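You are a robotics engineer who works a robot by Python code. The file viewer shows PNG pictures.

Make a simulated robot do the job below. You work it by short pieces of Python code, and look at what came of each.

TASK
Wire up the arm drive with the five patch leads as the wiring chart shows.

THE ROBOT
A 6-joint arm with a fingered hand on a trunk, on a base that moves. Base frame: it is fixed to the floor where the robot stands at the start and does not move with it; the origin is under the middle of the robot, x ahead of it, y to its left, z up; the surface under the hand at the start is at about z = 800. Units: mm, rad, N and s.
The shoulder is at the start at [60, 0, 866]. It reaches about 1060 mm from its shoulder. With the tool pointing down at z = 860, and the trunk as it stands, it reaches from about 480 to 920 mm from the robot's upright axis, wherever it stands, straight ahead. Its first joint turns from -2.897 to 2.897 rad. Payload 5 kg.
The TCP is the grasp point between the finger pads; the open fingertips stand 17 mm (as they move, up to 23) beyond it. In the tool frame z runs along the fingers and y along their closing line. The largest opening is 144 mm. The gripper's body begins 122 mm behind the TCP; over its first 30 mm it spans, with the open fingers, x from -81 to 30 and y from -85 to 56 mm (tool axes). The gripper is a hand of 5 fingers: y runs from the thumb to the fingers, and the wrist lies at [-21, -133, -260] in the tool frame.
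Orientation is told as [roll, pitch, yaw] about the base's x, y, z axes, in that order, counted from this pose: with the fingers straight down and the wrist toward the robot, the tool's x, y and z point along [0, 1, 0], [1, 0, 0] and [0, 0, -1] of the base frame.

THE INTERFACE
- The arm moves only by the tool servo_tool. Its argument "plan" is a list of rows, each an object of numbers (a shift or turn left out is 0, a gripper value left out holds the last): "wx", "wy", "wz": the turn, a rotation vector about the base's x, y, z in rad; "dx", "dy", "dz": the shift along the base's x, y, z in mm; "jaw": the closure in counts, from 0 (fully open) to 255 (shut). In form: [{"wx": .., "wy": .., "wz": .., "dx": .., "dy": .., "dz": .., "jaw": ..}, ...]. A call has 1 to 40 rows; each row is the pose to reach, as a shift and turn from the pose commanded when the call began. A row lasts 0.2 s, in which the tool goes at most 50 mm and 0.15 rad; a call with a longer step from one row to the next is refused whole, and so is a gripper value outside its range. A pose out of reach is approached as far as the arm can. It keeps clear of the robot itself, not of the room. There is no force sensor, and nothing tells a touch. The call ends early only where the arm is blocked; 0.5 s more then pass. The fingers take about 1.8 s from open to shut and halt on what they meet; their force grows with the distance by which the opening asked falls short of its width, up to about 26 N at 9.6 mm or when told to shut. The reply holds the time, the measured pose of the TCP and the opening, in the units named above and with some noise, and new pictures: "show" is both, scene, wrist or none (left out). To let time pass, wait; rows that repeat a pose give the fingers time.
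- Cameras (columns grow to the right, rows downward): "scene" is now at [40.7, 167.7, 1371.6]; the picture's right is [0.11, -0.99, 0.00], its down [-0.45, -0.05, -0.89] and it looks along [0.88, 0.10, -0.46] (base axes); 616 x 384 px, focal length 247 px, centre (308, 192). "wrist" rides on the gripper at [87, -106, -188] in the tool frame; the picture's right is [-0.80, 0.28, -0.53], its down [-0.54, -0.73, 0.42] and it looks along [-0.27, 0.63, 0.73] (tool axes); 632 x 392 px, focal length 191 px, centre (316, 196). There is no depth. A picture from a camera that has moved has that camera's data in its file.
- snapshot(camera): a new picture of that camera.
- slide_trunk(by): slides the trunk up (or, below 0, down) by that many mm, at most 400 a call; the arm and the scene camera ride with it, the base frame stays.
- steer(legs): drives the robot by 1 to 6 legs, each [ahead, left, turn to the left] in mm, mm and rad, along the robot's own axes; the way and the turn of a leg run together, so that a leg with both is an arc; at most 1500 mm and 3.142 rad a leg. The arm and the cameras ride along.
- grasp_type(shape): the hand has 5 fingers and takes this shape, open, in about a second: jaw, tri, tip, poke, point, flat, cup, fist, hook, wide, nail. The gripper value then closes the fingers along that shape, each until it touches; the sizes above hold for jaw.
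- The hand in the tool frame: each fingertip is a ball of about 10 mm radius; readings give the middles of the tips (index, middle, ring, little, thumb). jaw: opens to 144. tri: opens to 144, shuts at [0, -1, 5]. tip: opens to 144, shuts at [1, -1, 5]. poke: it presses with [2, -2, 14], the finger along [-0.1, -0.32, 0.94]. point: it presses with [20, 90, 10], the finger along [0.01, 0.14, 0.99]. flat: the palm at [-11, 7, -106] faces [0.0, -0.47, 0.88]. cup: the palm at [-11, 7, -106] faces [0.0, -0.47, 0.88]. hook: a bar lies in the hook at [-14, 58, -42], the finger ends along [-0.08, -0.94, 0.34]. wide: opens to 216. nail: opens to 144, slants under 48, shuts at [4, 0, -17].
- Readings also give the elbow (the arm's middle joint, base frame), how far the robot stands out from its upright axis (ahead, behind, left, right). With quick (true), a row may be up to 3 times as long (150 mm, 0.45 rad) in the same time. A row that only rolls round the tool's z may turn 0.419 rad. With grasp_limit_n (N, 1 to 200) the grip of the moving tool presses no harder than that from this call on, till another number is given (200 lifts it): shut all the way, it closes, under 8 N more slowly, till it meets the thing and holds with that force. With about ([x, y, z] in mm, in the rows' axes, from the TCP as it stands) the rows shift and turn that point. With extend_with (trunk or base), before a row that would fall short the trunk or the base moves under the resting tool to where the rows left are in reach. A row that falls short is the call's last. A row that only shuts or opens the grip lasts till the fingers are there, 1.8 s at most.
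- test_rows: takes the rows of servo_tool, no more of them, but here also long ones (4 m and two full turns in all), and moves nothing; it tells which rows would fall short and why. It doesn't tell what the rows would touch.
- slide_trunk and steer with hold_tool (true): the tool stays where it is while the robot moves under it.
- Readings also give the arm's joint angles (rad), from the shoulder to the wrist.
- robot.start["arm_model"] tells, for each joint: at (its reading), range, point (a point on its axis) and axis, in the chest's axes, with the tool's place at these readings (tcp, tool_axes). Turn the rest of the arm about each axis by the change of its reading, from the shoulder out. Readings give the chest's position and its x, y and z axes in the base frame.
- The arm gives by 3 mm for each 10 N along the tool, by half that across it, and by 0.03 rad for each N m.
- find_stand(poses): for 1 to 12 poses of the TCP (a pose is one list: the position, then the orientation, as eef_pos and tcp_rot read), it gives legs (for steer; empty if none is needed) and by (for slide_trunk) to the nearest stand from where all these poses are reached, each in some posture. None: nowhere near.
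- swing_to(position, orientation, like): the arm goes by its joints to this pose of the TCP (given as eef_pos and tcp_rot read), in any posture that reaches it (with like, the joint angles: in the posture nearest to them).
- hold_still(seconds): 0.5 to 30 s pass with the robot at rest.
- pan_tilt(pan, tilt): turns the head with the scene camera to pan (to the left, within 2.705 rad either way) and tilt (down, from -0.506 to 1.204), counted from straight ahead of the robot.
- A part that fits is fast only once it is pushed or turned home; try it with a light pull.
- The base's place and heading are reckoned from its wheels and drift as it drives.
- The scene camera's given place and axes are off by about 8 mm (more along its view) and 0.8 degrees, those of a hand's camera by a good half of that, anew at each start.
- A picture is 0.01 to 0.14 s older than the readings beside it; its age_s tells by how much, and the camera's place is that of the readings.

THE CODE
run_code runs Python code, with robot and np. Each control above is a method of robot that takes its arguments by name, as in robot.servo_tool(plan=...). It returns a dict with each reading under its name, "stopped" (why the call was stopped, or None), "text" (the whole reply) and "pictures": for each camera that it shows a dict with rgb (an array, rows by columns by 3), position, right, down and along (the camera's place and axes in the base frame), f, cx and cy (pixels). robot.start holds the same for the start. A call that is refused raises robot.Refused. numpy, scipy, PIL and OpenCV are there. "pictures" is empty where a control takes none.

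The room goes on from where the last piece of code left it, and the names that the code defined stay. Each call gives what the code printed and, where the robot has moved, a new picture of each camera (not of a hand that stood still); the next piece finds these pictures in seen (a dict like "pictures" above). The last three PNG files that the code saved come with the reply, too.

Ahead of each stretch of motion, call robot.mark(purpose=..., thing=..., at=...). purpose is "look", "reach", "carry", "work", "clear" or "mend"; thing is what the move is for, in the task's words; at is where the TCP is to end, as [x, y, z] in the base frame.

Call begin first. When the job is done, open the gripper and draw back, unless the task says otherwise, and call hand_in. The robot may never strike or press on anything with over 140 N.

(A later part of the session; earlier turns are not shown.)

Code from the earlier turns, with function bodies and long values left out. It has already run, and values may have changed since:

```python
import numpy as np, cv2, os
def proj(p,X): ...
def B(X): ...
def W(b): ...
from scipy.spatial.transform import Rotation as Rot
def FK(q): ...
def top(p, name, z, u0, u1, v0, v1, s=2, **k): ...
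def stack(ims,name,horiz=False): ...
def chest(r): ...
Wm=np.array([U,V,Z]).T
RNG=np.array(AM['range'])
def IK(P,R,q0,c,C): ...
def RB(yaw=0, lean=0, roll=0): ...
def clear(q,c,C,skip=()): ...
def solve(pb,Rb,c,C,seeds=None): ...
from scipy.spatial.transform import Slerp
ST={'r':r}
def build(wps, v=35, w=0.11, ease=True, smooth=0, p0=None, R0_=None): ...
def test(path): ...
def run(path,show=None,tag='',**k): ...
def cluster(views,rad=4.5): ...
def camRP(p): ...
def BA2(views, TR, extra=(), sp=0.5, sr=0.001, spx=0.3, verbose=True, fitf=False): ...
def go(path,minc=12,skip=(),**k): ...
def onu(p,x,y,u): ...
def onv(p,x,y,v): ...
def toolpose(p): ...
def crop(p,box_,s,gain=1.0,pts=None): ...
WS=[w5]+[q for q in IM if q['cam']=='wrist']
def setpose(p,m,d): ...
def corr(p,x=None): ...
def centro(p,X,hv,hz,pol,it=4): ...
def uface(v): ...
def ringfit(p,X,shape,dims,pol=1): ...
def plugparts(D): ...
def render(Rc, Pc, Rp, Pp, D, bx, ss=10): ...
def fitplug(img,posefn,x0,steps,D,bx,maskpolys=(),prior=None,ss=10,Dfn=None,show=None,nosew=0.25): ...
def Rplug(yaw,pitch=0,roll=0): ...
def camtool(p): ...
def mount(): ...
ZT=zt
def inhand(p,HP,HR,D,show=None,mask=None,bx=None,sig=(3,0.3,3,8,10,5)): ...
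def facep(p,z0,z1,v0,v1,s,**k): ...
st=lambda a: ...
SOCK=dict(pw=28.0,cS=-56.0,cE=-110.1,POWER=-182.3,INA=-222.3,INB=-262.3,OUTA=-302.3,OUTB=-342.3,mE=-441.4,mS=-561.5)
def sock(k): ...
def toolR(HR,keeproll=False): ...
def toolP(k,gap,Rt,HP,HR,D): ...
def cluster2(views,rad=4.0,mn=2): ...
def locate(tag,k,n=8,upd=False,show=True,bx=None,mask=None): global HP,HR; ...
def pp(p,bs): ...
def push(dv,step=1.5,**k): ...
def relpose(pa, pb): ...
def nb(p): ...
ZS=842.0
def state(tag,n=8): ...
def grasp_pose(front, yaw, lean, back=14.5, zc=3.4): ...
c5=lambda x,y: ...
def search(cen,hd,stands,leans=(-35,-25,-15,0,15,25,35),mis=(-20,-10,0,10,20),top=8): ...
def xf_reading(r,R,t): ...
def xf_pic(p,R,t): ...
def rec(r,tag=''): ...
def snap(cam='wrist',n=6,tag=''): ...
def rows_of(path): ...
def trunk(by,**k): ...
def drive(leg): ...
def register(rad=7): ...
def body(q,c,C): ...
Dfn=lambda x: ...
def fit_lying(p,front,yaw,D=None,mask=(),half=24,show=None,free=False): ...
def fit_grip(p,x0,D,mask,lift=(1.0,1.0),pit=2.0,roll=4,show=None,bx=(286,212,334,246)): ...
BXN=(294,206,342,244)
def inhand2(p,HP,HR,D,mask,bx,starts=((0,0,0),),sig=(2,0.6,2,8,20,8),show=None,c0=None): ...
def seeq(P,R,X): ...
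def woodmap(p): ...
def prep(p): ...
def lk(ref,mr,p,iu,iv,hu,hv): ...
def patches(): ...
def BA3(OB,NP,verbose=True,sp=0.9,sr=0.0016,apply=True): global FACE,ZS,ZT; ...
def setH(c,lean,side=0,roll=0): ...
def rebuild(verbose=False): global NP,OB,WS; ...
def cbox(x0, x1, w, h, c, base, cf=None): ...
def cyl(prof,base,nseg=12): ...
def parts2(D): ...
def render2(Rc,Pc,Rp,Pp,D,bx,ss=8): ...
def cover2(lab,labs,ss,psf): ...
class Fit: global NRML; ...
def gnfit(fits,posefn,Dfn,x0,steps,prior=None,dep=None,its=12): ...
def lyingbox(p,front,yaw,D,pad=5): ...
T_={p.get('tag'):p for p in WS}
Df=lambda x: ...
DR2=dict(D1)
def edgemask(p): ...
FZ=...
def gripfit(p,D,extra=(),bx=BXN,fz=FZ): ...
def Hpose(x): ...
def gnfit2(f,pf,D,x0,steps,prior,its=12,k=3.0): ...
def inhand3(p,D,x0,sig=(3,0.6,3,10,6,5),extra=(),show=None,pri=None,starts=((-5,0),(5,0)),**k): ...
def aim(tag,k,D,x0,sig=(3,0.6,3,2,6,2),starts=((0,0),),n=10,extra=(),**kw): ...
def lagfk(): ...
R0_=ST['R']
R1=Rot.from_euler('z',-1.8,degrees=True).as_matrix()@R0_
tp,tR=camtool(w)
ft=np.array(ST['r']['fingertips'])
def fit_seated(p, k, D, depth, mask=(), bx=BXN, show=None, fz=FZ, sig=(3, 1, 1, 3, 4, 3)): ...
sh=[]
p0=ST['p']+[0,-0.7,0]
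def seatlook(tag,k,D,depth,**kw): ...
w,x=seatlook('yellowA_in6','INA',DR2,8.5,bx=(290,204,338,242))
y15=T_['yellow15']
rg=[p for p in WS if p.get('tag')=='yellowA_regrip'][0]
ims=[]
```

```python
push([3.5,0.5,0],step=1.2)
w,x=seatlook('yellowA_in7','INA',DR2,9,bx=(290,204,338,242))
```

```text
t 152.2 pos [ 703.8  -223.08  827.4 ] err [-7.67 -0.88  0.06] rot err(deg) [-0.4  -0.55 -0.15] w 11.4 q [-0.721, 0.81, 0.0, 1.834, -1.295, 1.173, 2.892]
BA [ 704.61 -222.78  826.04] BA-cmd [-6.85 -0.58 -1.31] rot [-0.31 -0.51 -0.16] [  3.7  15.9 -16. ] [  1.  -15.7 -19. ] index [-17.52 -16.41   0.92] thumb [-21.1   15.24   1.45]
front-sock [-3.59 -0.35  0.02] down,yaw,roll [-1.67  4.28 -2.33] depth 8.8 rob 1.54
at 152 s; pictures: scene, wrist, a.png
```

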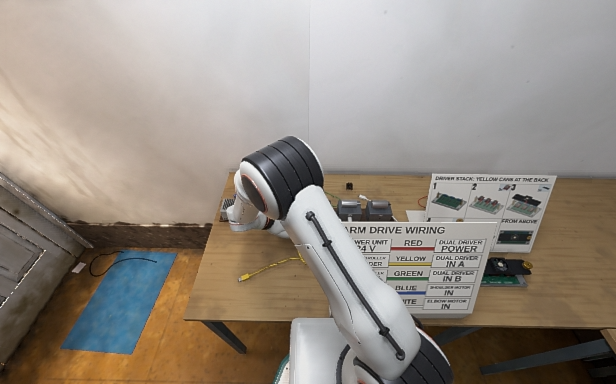

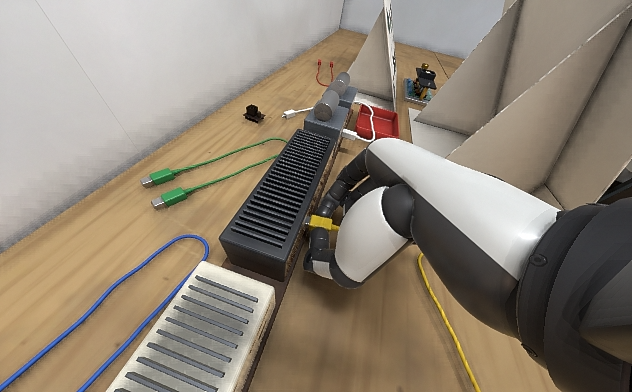

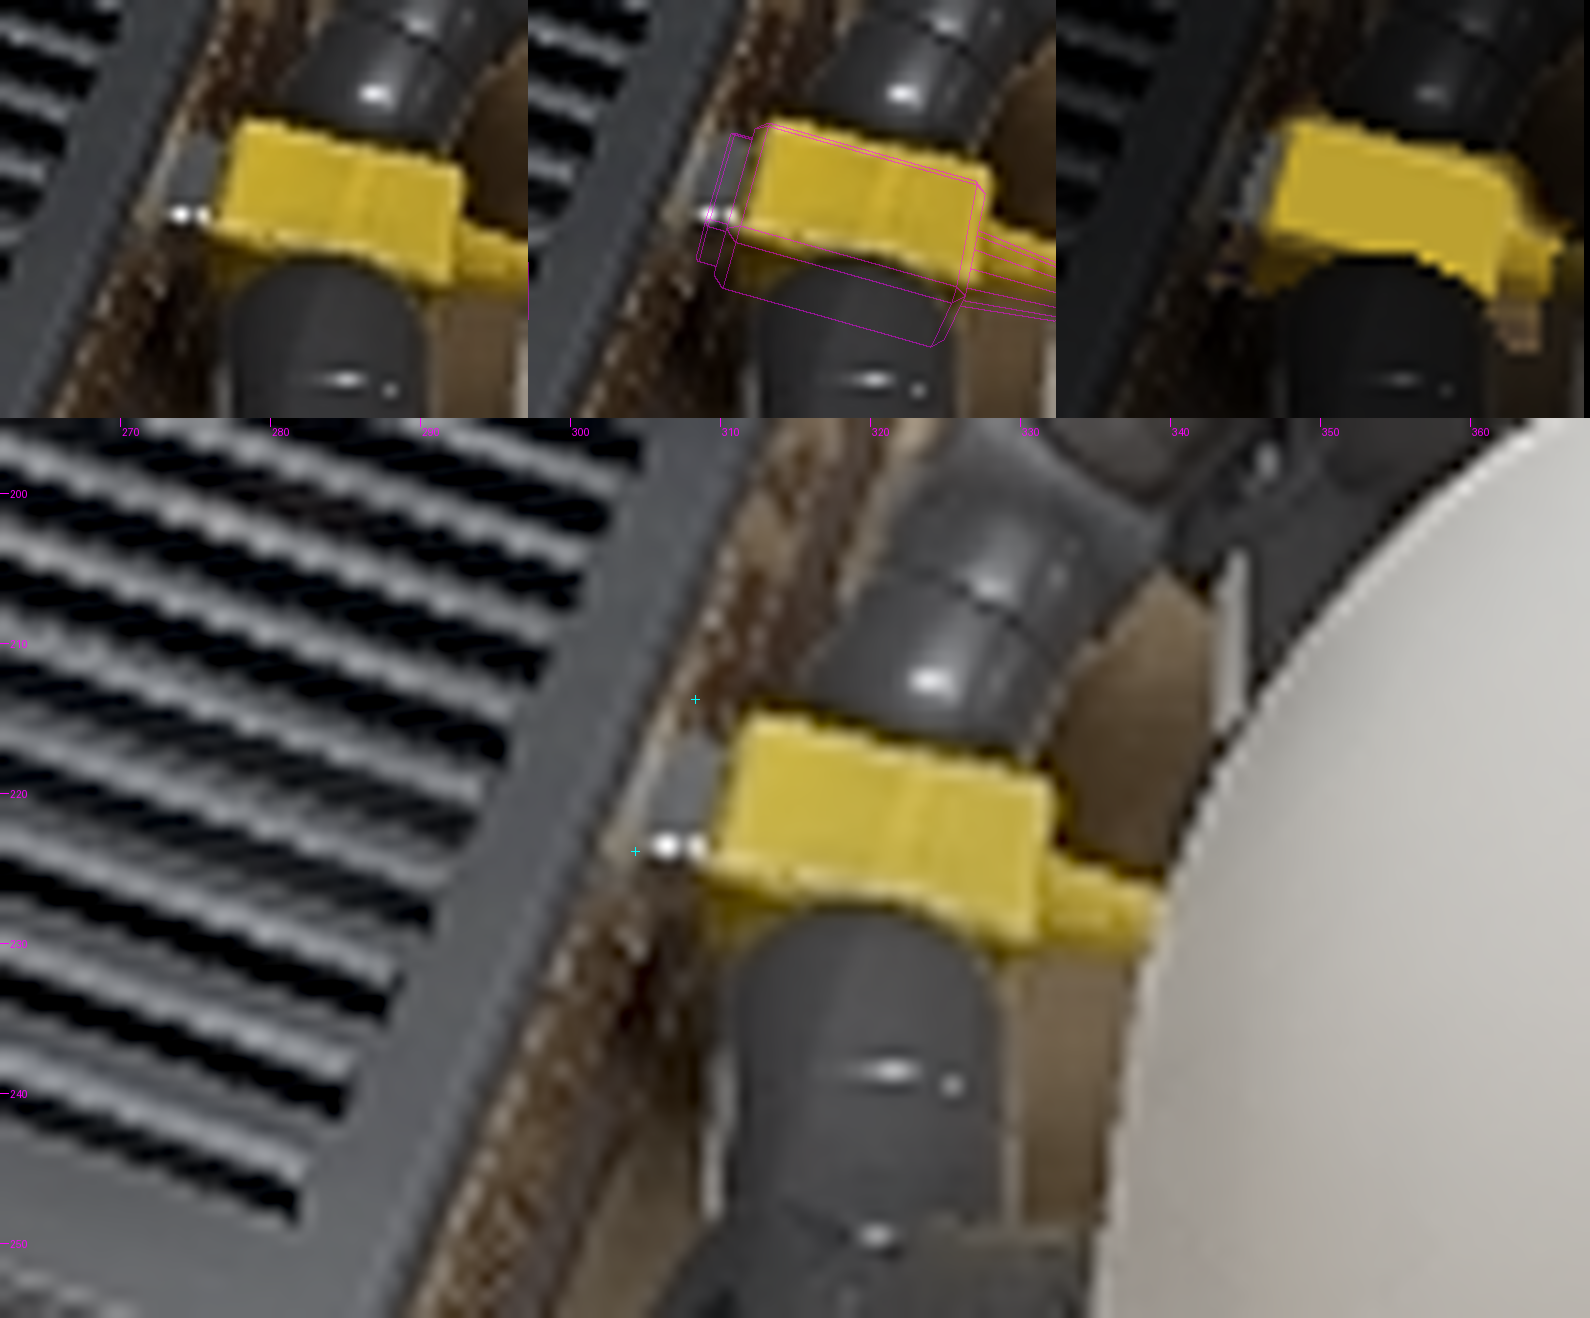

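```python
push([0.8,2.2,0],step=0.8)
w,x=seatlook('yellowA_in8','INA',DR2,9,bx=(290,204,338,242))
```

```text
t 152.9 pos [ 705.57 -222.15  825.7 ] err [-6.7  -2.16 -1.64] rot err(deg) [-0.4  -0.55 -0.15] w 11.3 q [-0.721, 0.813, 0.0, 1.826, -1.295, 1.176, 2.887]
BA [ 706.82 -222.24  825.28] BA-cmd [-5.45 -2.24 -2.06] rot [-0.28 -0.52 -0.14] [  4.5  15.3 -17. ] [  1.3 -16.4 -18.6] index [-15.02 -15.24   1.36] thumb [-18.44  16.47   0.43]
front-sock [-2.42 -0.45 -0.04] down,yaw,roll [-0.77  4.08 -5.34] depth 9.9 rob 1.26
at 153 s; pictures: scene, wrist, a.png
```

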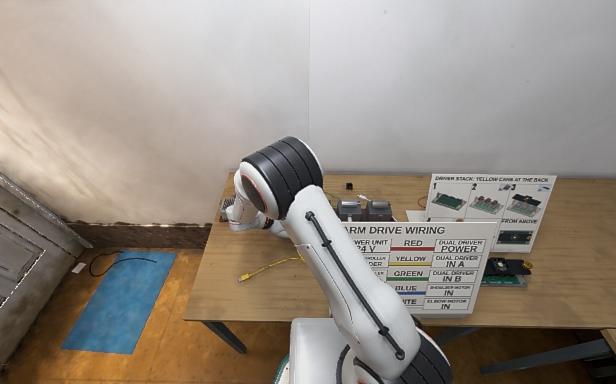

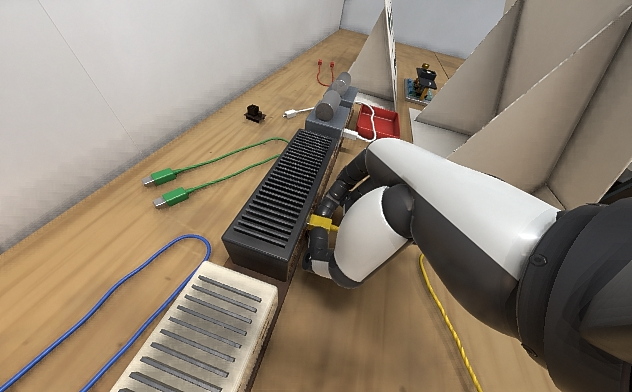

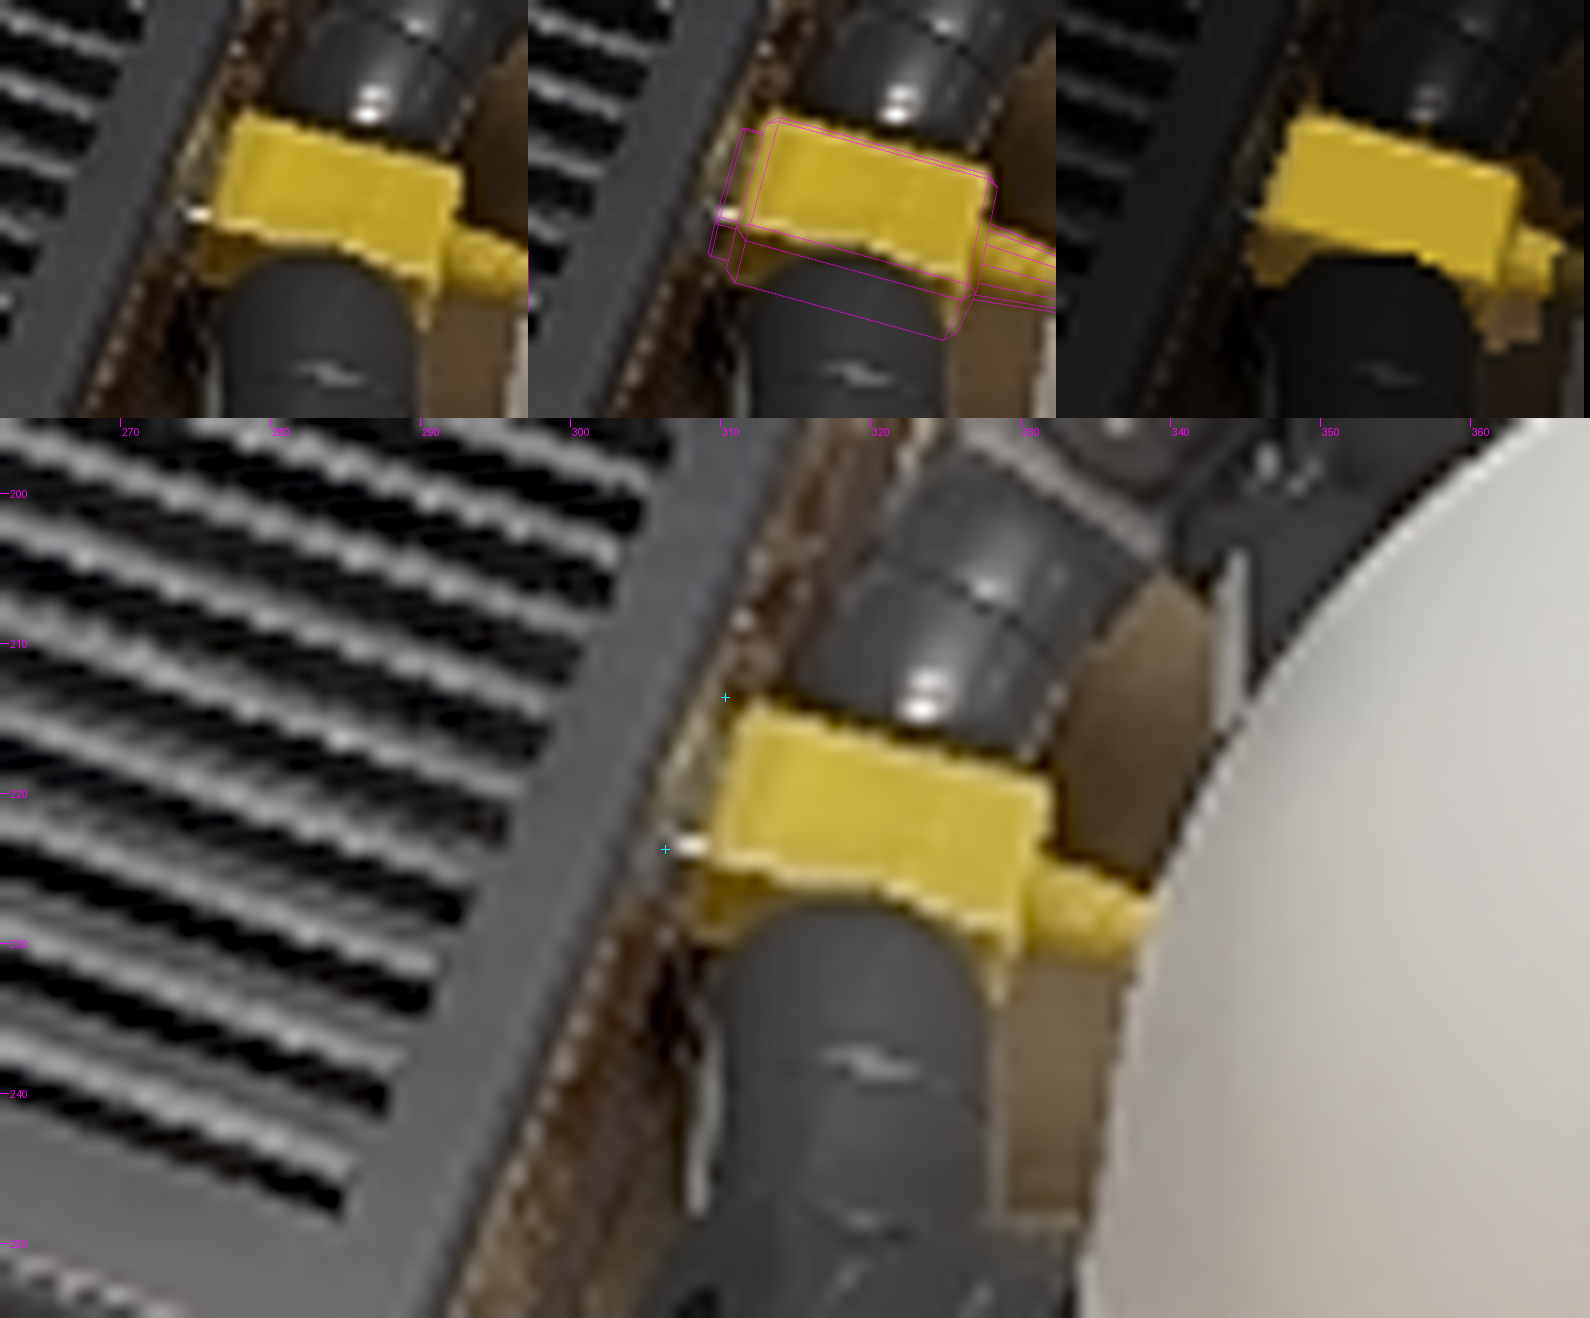

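```python
push([3.0,-1.2,0],step=0.9)
w,x=seatlook('yellowA_in9','INA',DR2,11.5,bx=(290,204,338,242))
```

```text
t 154.0 pos [ 707.47 -222.22  826.9 ] err [-7.79 -1.03 -0.44] rot err(deg) [-0.4  -0.44 -0.15] w 11.2 q [-0.717, 0.819, 0.0, 1.819, -1.293, 1.178, 2.882]
BA [ 708.42 -221.45  825.12] BA-cmd [-6.84 -0.26 -2.22] rot [-0.4  -0.47 -0.23] [  4.5  15.3 -17. ] [  1.3 -16.4 -18.6] index [-13.42 -14.41   1.24] thumb [-16.79  17.3    0.24]
front-sock [-0.35 -0.09 -0.12] down,yaw,roll [ 1.93  0.81 -4.42] depth 12.0 rob 0.97
at 154 s; pictures: scene, wrist, a.png
```

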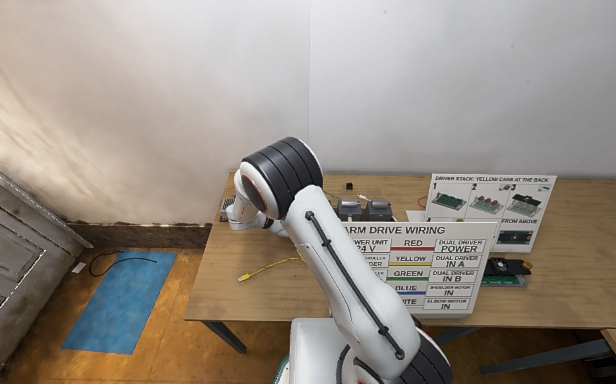

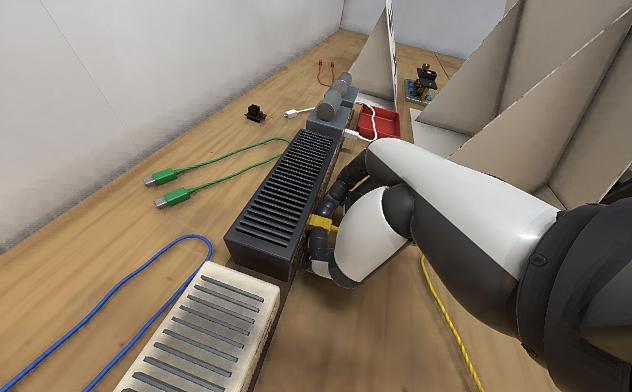

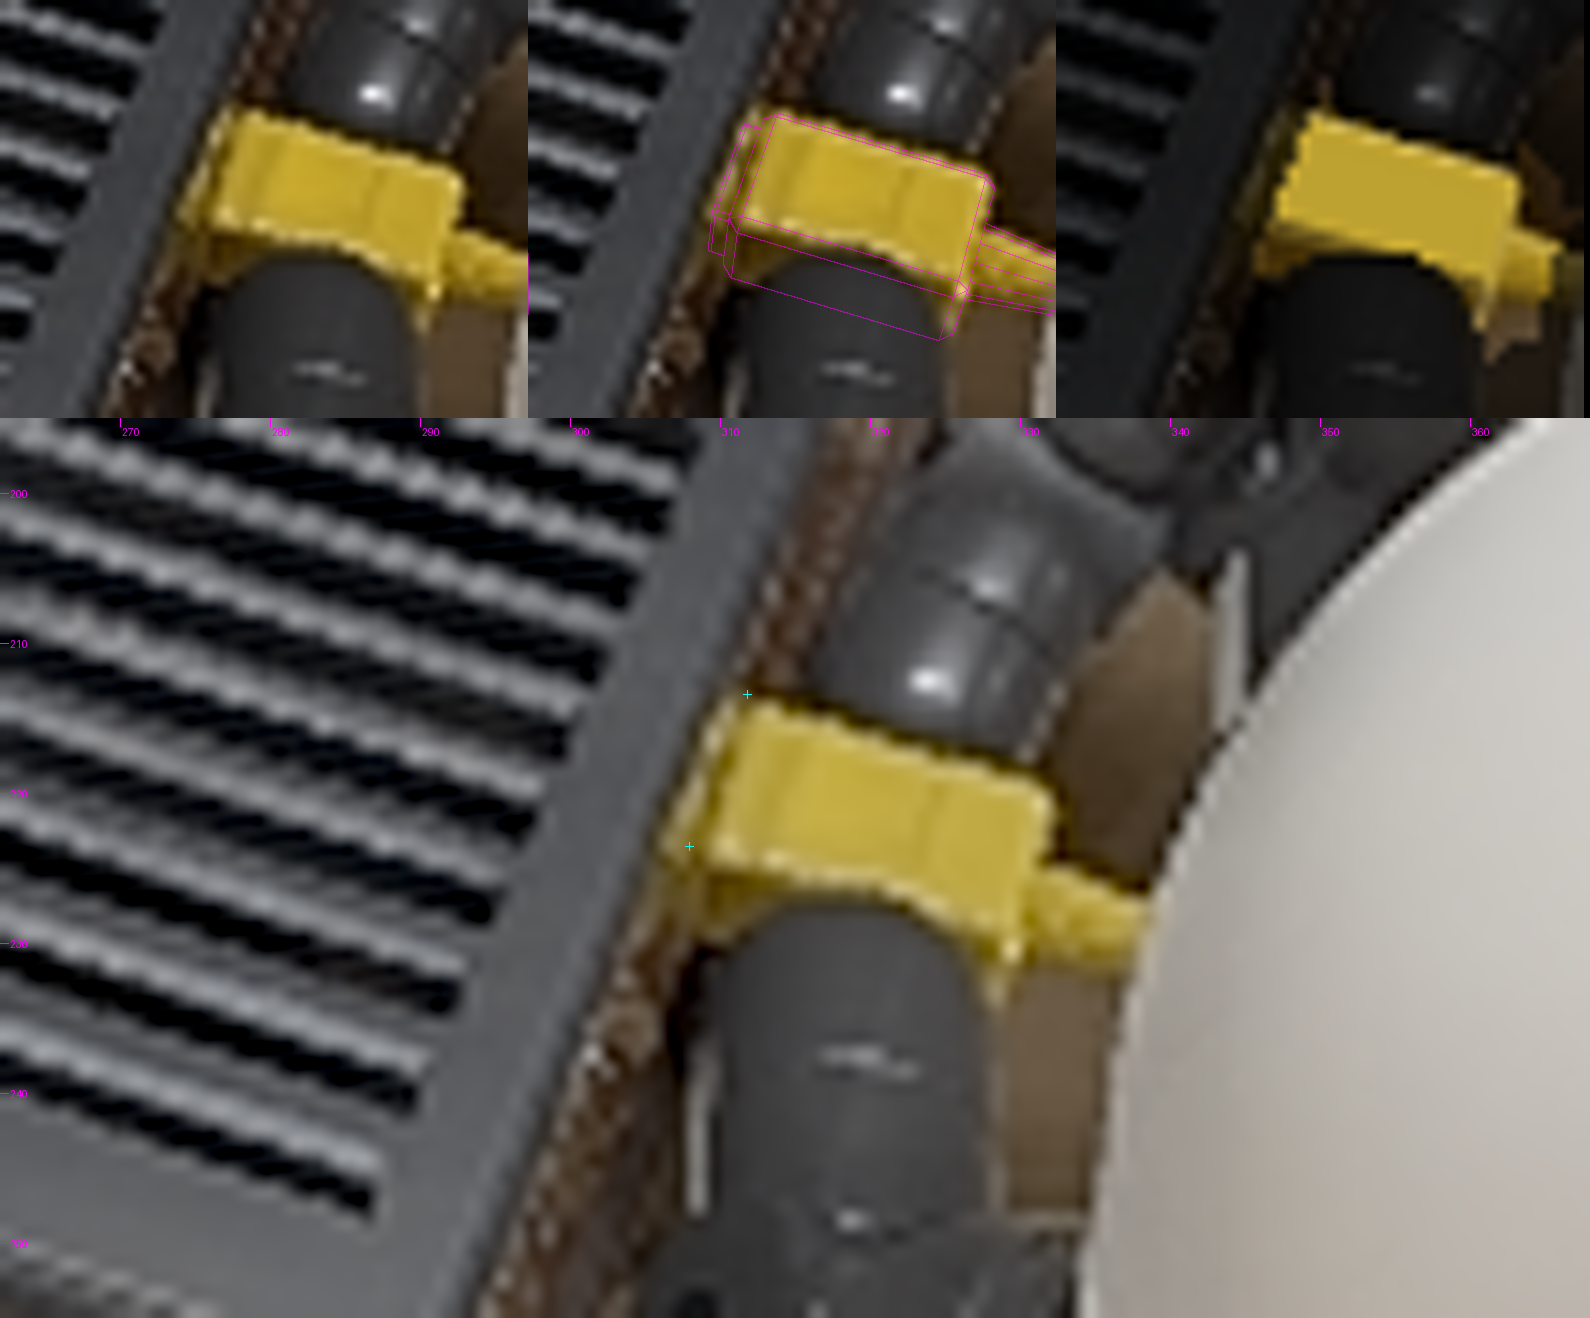

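```python
p0=ST['p'].copy()
run([(p0+[x,y,z],ST['R'],255) for x,y,z in ((1.0,-0.3,0),(1.0,-0.6,0),(-2.5,-0.9,-0.3),(-6,-1.0,-0.6),(-9,-1.0,-0.8),(-11.2,-1.0,-0.8))])
w,x=seatlook('yellowA_pull','INA',DR2,12,bx=(290,204,338,242))
```

```text
t 155.4 pos [ 707.12 -222.15  825.4 ] err [ 3.05  0.04 -1.14] rot err(deg) [-0.17 -0.44 -0.04] w 10.8 q [-0.721, 0.81, 0.0, 1.833, -1.293, 1.171, 2.889]
BA [ 706.9  -221.37  825.16] BA-cmd [ 2.84  0.82 -1.39] rot [-0.13 -0.4   0.08] [  4.2  15.5 -16.7] [  3.1 -16.  -19. ] index [-15.   -14.66   0.77] thumb [-16.96  16.88   1.47]
front-sock [-0.14 -0.25  0.03] down,yaw,roll [ 1.95  0.09 -2.2 ] depth 12.2 rob 0.88
at 155 s; pictures: scene, wrist, a.png
```

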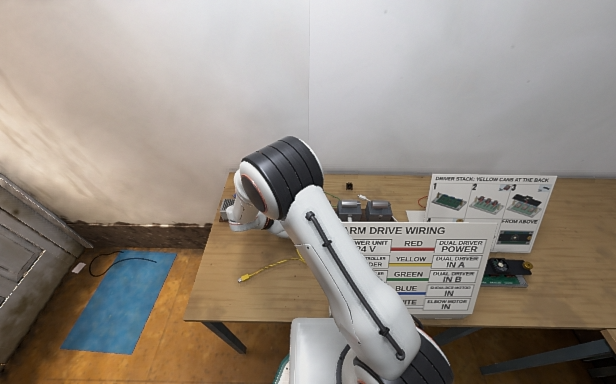

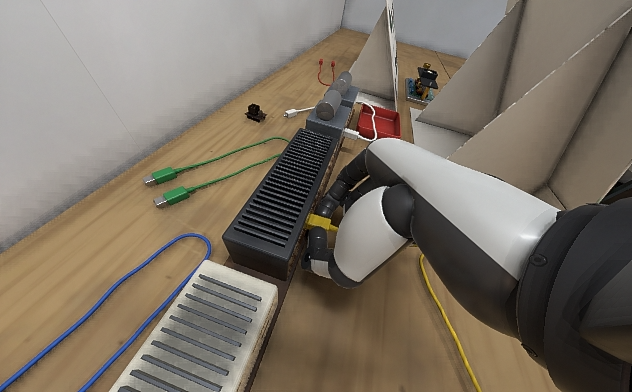

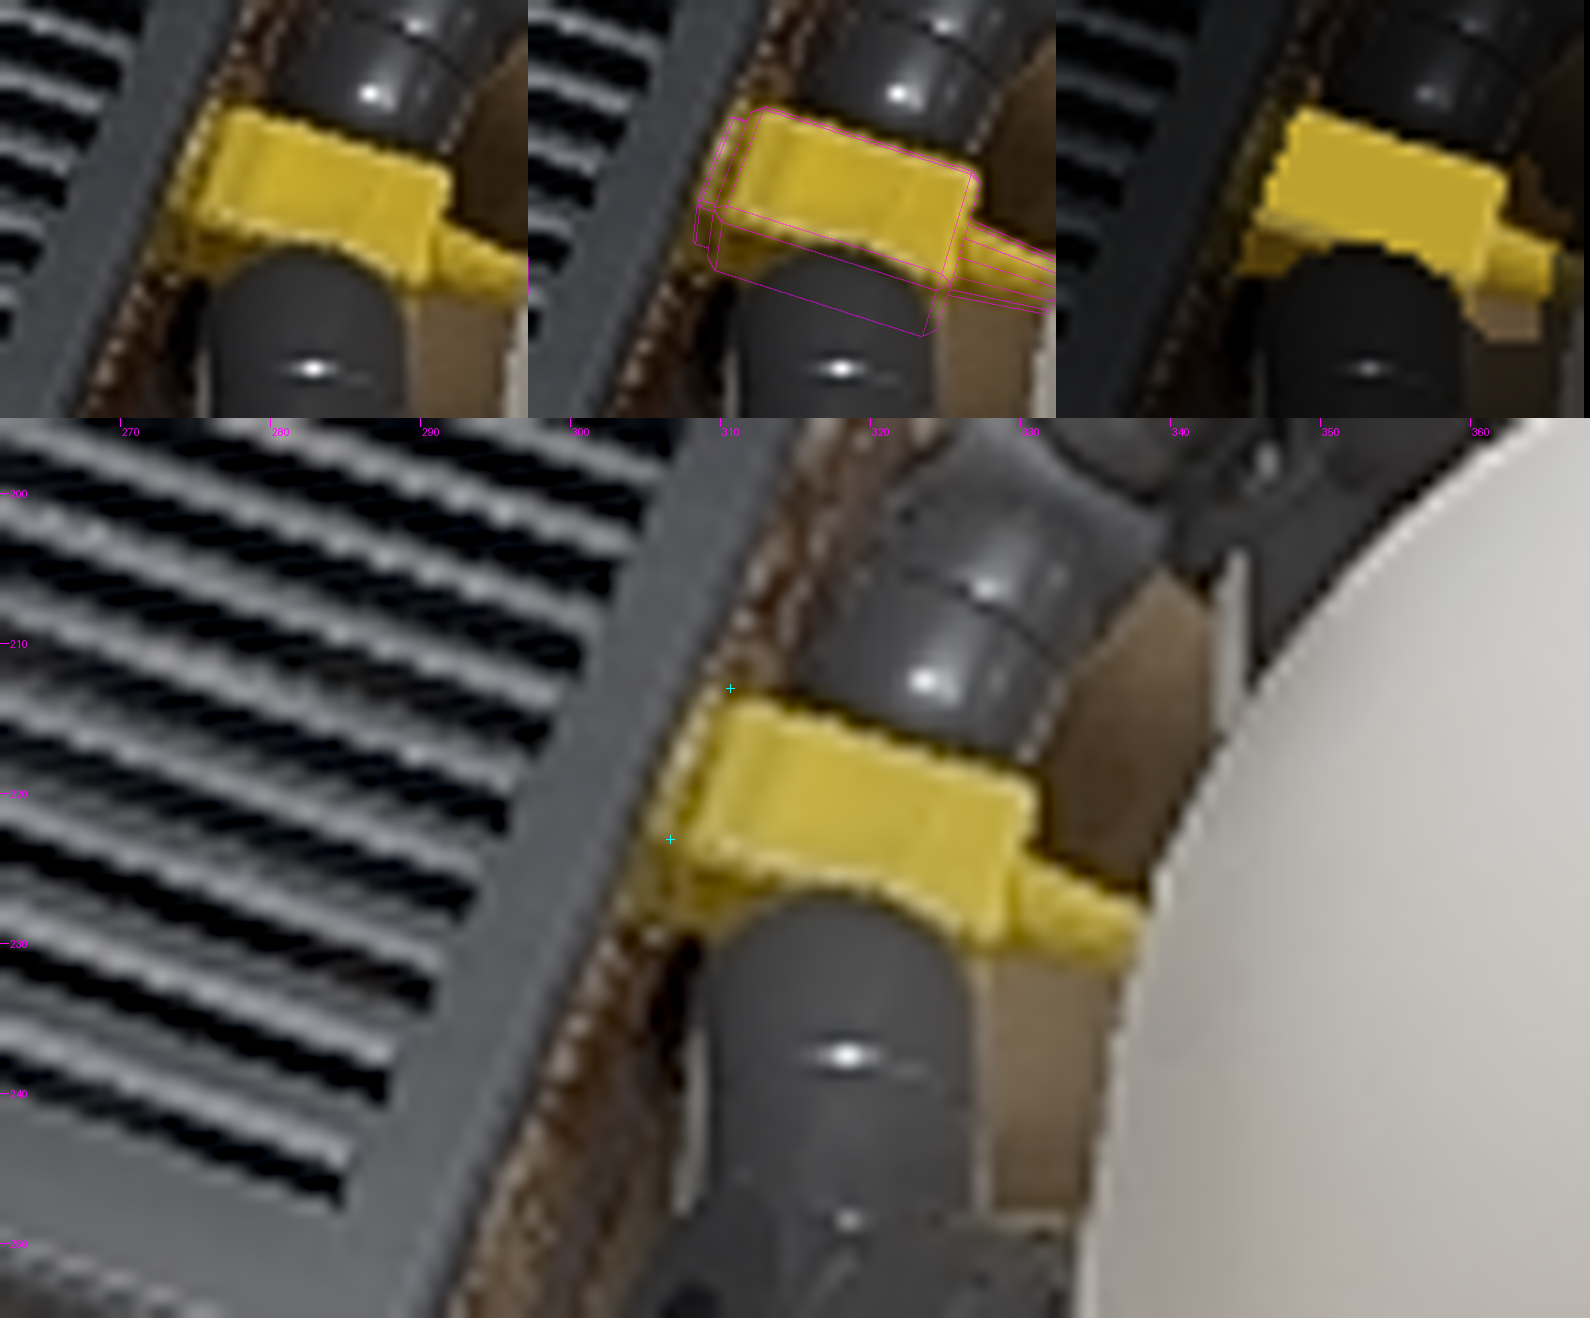

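```python
s=snap('scene',8,'y2');top(s,'a.png',ZT+6,420,700,20,-340,s=4,gain=1.1,step=20)
c_,C_=chest(ST['r']);q0=np.array(ST['r']['joint angles'])
def nailpose(front,yaw,lean,back=16.5,h=11.5):
    R=RB(yaw,lean);hd=np.array([np.cos(np.radians(yaw)),np.sin(np.radians(yaw)),0]);return np.r_[front[:2],ZT+h]-hd*back-R@np.array([3.6,-0.8,-17.0]),R
for dz in (0,-150,-300):
  for lean in (-18,-8):
    P,R=nailpose((473,-43),112,lean);print(dz,lean,[np.round(q,2).tolist() for q in solve(P,R,c_+[0,0,dz],C_)])
print(robot.start['arm_model'].keys() if hasattr(robot.start['arm_model'],'keys') else '')
```

```text
0 -18 [[-0.83, 0.6, 0.0, 2.46, 0.26, -0.73, 0.68]]
0 -8 [[-0.94, 0.57, 0.0, 2.42, 0.63, -0.61, 0.27]]
-150 -18 [[-0.83, 0.08, 0.0, 2.54, 0.27, -0.22, 0.39]]
-150 -8 [[-0.94, 0.08, 0.0, 2.49, -1.84, 0.27, 2.24], [-0.94, 0.08, 0.0, 2.48, 1.44, -0.27, -0.76]]
-300 -18 [[-0.83, -0.29, 0.0, 2.43, -0.23, 0.35, 0.59]]
-300 -8 [[-0.94, -0.25, 0.0, 2.36, 2.75, -0.54, -1.98], [-0.94, -0.25, 0.0, 2.36, -0.67, 0.54, 0.88]]
dict_keys(['at', 'range', 'point', 'axis', 'slides', 'tcp', 'tool_axes'])
at 155 s; pictures: a.png
```

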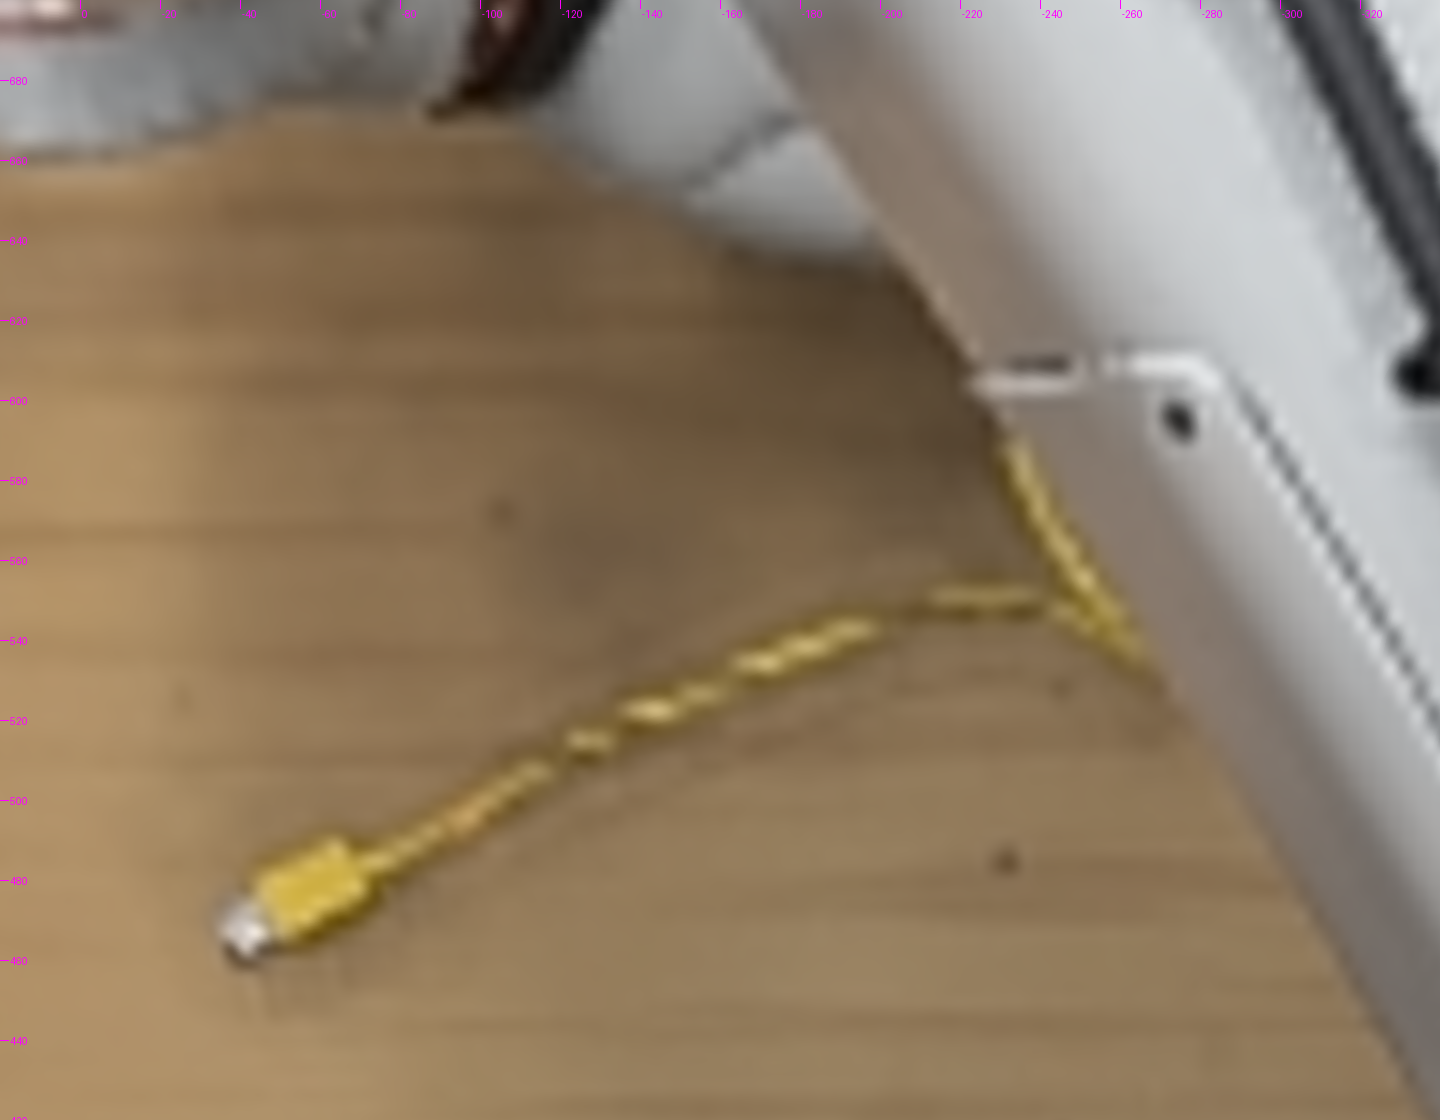

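```python
def FKb(q,c=None,C=None):
    if c is None: c,C=chest(ST['r'])
    t,R,_,_=FK(q);return B(C@t+c),Wm.T@C@R
def jpath(P0,R0,q0,P1,R1,q1,lift=(0,0,0),v=38,w=0.12,j0=None,j1=None,jv=0.16):
    # rows along the straight joint path, with the TCP kept on a line plus a bulge
    c,C=chest(ST['r']);ts=np.linspace(0,1,121);Ps=[];Rs=[];Q=[]
    for t in ts:
        q=np.array(q0)*(1-t)+np.array(q1)*t;Pd=np.array(P0)*(1-t)+np.array(P1)*t+np.array(lift)*4*t*(1-t)
        for it in range(4):
            p,R,pts,ax=FK(q);e=C.T@(W(Pd)-c)-p;J=np.array([np.cross(ax[i],p-pts[i]) for i in (0,1,3)]).T;q[[0,1,3]]+=np.linalg.solve(J,e)
        p,R=FKb(q,c,C);Ps.append(p);Rs.append(R);Q.append(q)
    Ps=np.array(Ps);Q=np.array(Q);RR=Rot.from_matrix(Rs)
    dt=np.maximum.reduce([np.linalg.norm(np.diff(Ps,axis=0),axis=1)/v,(RR[1:]*RR[:-1].inv()).magnitude()/w,np.abs(np.diff(Q,axis=0)).max(1)/jv]);T=np.r_[0,np.cumsum(dt)];n=int(np.ceil(T[-1]))
    tt=np.interp(np.arange(1,n+1)/n*T[-1],T,ts);sl=Slerp(ts,RR);j0=ST['jaw'] if j0 is None else j0;j1=j0 if j1 is None else j1
    return [(np.array([np.interp(t,ts,Ps[:,k]) for k in range(3)]),sl(t).as_matrix(),float(j0+(j1-j0)*t)) for t in tt],np.array([[np.interp(t,ts,Q[:,k]) for k in range(7)] for t in tt])
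def checkq(Q,skip=()):
    c,C=chest(ST['r']);worst={}
    for i,q in enumerate(Q):
        for d,k,nm in clear(q,c,C,skip):
            if k not in worst or d<worst[k][0]: worst[k]=(d,nm,i)
    print(len(Q),'rows; out of range',bool(np.any(Q<RNG[:,0]-1e-6)|np.any(Q>RNG[:,1]+1e-6)),{k:v for k,v in worst.items() if v[0]<70})
def qof(P,R,seed):
    c,C=chest(ST['r']);q,e=IK(W(P),Wm@R,seed,c,C);assert e<1e-3,e;return q
p0=ST['p'].copy();R0_=ST['R']
pre=[(p0+[2.5,0.3,0],R0_,255),(p0+[2.5,0.3,0],R0_,214),(p0+[0,0.3,10],R0_,214),(p0+[-10,2,32],R0_,212)]
qa=qof(pre[-1][0],R0_,q0)
Pg,Rg=nailpose((481,-47),117,-16);Ph=Pg+[0,0,42];qb=qof(Ph,Rg,[-0.83,0.6,0,2.46,0.26,-0.73,0.68]);print(qa,qb)
jp,Q=jpath(pre[-1][0],R0_,qa,Ph,Rg,qb,lift=(0,0,45),j0=212,j1=204);checkq(Q,('dev',));print(np.round(Q[::4],2))
path=pre+jp+[(Ph+[0,0,-8],Rg,204)];print(test(path))
```

```text
[-0.74  0.72  0.    1.88 -1.26  1.21  2.83] [-0.78  0.45  0.    2.48  0.09 -0.56  0.6 ]
20 rows; out of range False {}
[[-0.72  0.65  0.    1.92 -1.2   1.13  2.73]
 [-0.65  0.44  0.    2.09 -0.94  0.78  2.29]
 [-0.59  0.32  0.    2.24 -0.65  0.41  1.83]
 [-0.59  0.31  0.    2.37 -0.36  0.03  1.35]
 [-0.67  0.37  0.    2.45 -0.09 -0.32  0.91]]
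every row is in reach
fingertips at the last pose, as now bent (base frame): [[393.0, 317.0, 844.0], [421.0, 289.0, 905.0], [444.0, 277.0, 907.0], [460.0, 271.0, 909.0], [386.0, 287.0, 847.0]]
at 155 s; pictures: scene, wrist
```

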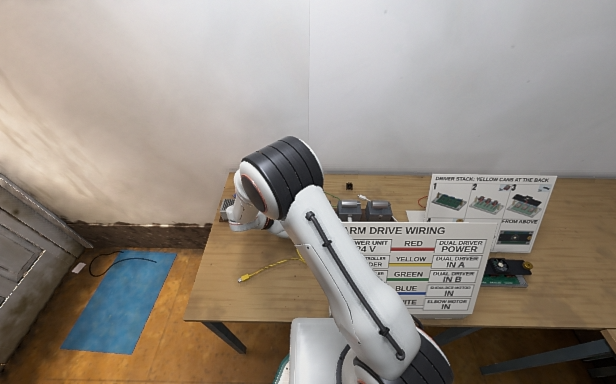

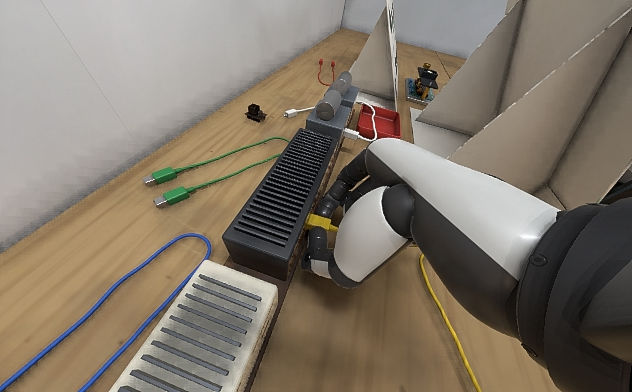

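```python
robot.mark(purpose='clear',thing='yellow plug in IN A',at=W(pre[-1][0]).tolist())
run(pre)
robot.mark(purpose='reach',thing='yellow lead, second plug',at=W(Pg).tolist())
run(jp+[(Ph+[0,0,-8],Rg,204)])
w=snap('wrist',8,'yellowB1');rebuild(True)
def lying(p,front,yaw,D,mask=(),show=None,fz=None):
    q=corr(p);bx=lyingbox(p,front,yaw,D);f=gripfit(p,D,mask,bx,fz) if fz is not None else Fit(p['rgb'],bx,mask,1.0,8,(0.35,0.2))
    pf=lambda x:(q['Rb'],q['Pb'],Rplug(x[2]),np.array([x[0],x[1],ZT+D['H']/2]));x0=np.r_[front[:2],yaw]
    x,Cv,_=gnfit2(f,pf,D,x0,[.3,.3,1],(x0,[6,6,10]),its=8);print('lying',x,'rob %.2f'%f.rob)
    if show is not None: show.append(f.show(pf(x),D,11))
    return x
top(w,'a.png',ZT+9,430,540,10,-120,s=9,step=10,gain=1.2)
```

```text
t 157.6 pos [ 693.83 -219.62  857.8 ] err [-0.24  0.58 -0.74] rot err(deg) [-0.23 -0.38  0.08] w 24.1 q [-0.738, 0.724, 0.0, 1.883, -1.274, 1.203, 2.848]
t 162.3 pos [488.46 -60.86 829.6 ] err [-0.19 -0.61  1.38] rot err(deg) [ 0.24 -0.13 -0.  ] w 26.8 q [-0.777, 0.483, 0.0, 2.475, 0.099, -0.6, 0.618]
mount [ 0.07  0.04 -0.28] [ -0.43   6.07 -14.55] +- [0.29 0.34 0.52] ZT 800.04+-0.62 face 719.72+-0.50 0.0058 hs 41.62+-0.50 stands [ 1.17 -0.21 -0.02] med 0.21
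{'pw': np.float64(28.0), 'cS': np.float64(-55.6), 'cE': np.float64(-109.6), 'POWER': np.float64(-181.7), 'INA': np.float64(-221.8), 'INB': np.float64(-261.8), 'OUTA': np.float64(-301.9), 'OUTB': np.float64(-341.9), 'mE': np.float64(-441.6), 'mS': np.float64(-561.5)} sock res px [ 0.   0.   0.   0.   0.  -0.   0.   0.  -0.  -0.1 -0.  -0.  -0.  -0.   0.   0. ] view d rms [0.63 0.57 0.56] [0.04 0.04 0.04]
obs 62 d [0.23 0.22 0.78] [-0.01 -0.05  0.  ] sd [0.46 0.48 0.27]
at 162 s; pictures: scene, wrist, a.png
```

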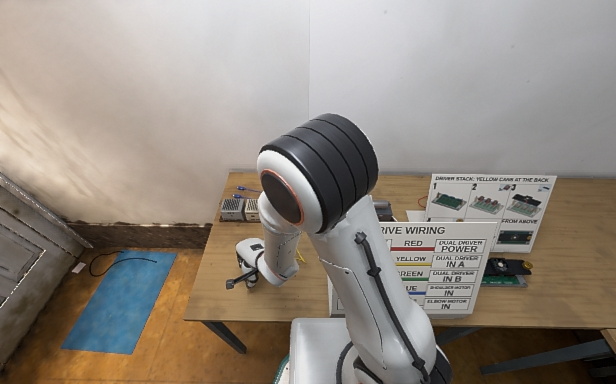

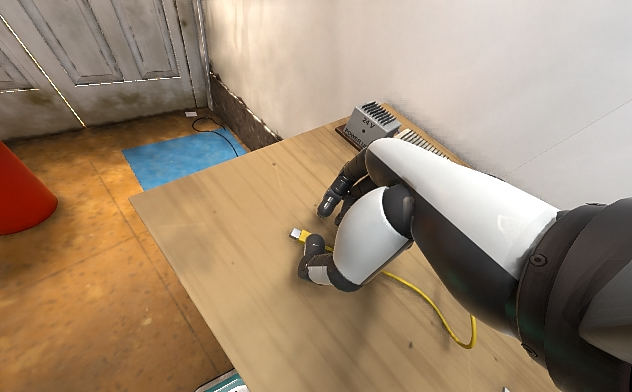

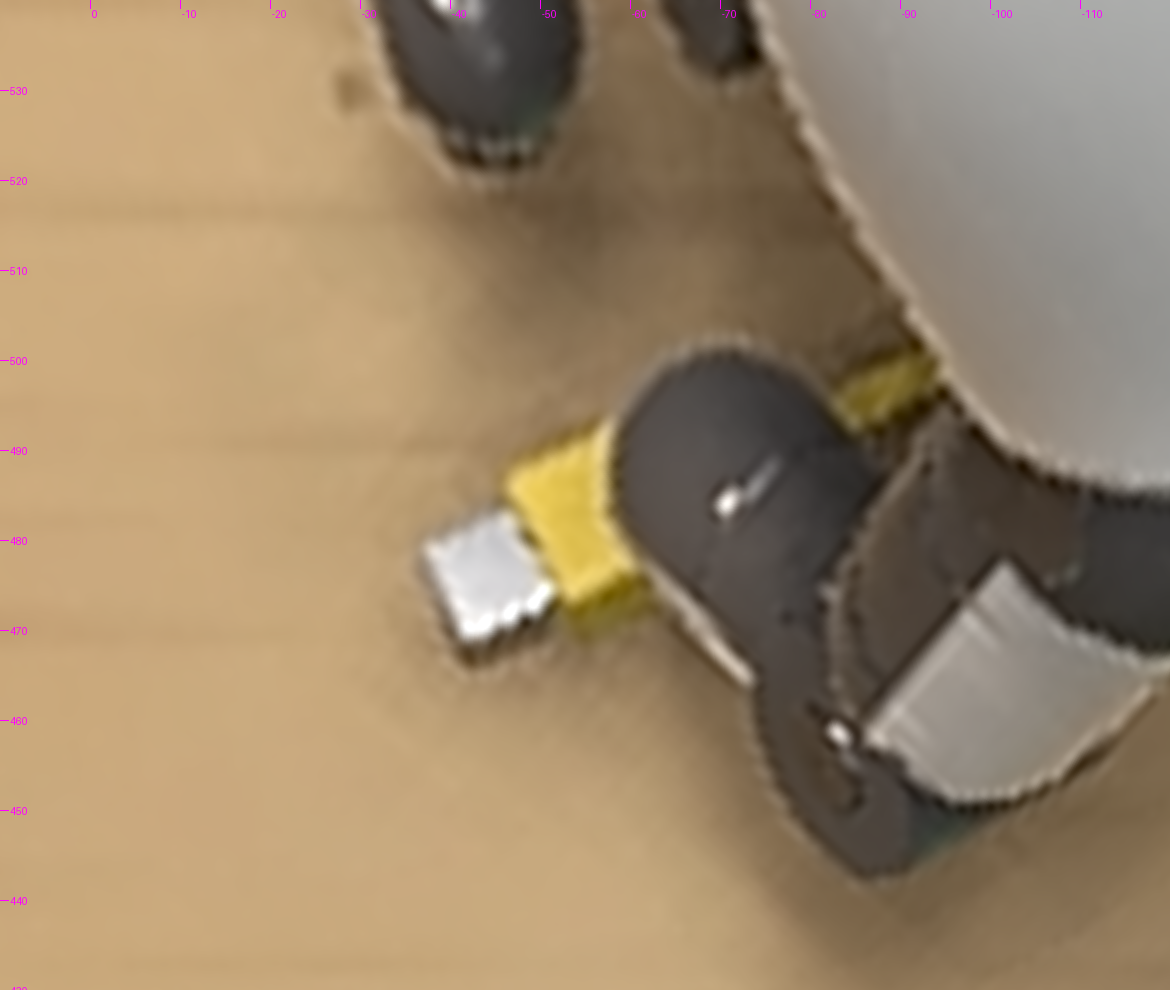

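```python
TH=[[(302.5,262),(303,244),(305,238),(311,233),(318,233),(324,238),(326,246),(326,262)]]
sh=[];xl=lying(w,(478,-50),117,DR2,TH,sh)
tp,tR=camtool(w);off=tp-ST['p'];print('off',off,ST['r']['fingertips'])
Pg,Rg=nailpose(xl[:2],xl[2],-16,back=16.5,h=11.3);Pc=Pg-[off[0],off[1],0.5]+[0,0,-1.8];print(Pc)
path=build([(Pc+[0,0,12],Rg,204,8),(Pc,Rg,204,4)])
go(path,skip=('dev',))
w=snap('wrist',8,'yellowB2');rebuild();tp,tR=camtool(w);ft=np.array(ST['r']['fingertips'])
xl=lying(w,xl[:2],xl[2],DR2,(),sh,fz=FZ);Rp=Rplug(xl[2]);Pp=np.r_[xl[:2],ZT];print('lag',tp-ST['p'],ft[0],ft[4],'in plug frame',Rp.T@(tp+tR@ft[0]-Pp),Rp.T@(tp+tR@ft[4]-Pp))
stack(sh,'a.png')
```

```text
lying [478.06 -49.24 115.55] rob 0.85
off [-0.28 -0.74 -0.03] [[3.4, 23.5, -16.0], [-12.1, -5.2, -67.0], [-34.9, -9.7, -79.1], [-51.8, -10.7, -88.5], [2.2, -24.2, -16.7]]
[485.65 -61.93 791.7 ]
rows 8 maxdq 0.02 qend [-0.79  0.61  0.    2.44  0.18 -0.7   0.63] bad [] {'plat': (49, 'wrist', 7)}
t 164.4 pos [484.35 -61.99 794.4 ] err [-1.3  -0.06  2.7 ] rot err(deg) [0.09 0.3  0.07] w 28.0 q [-0.791, 0.602, 0.0, 2.449, 0.175, -0.7, 0.634]
lying [478.16 -49.21 116.2 ] rob 1.28
lag [-1.23 -0.72  1.89] [  3.9  23.9 -16.5] [  2.9 -25.5 -18.4] in plug frame [-15.92 -23.62  10.49] [-16.92  25.79  12.16]
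at 164 s; pictures: scene, wrist, a.png
```

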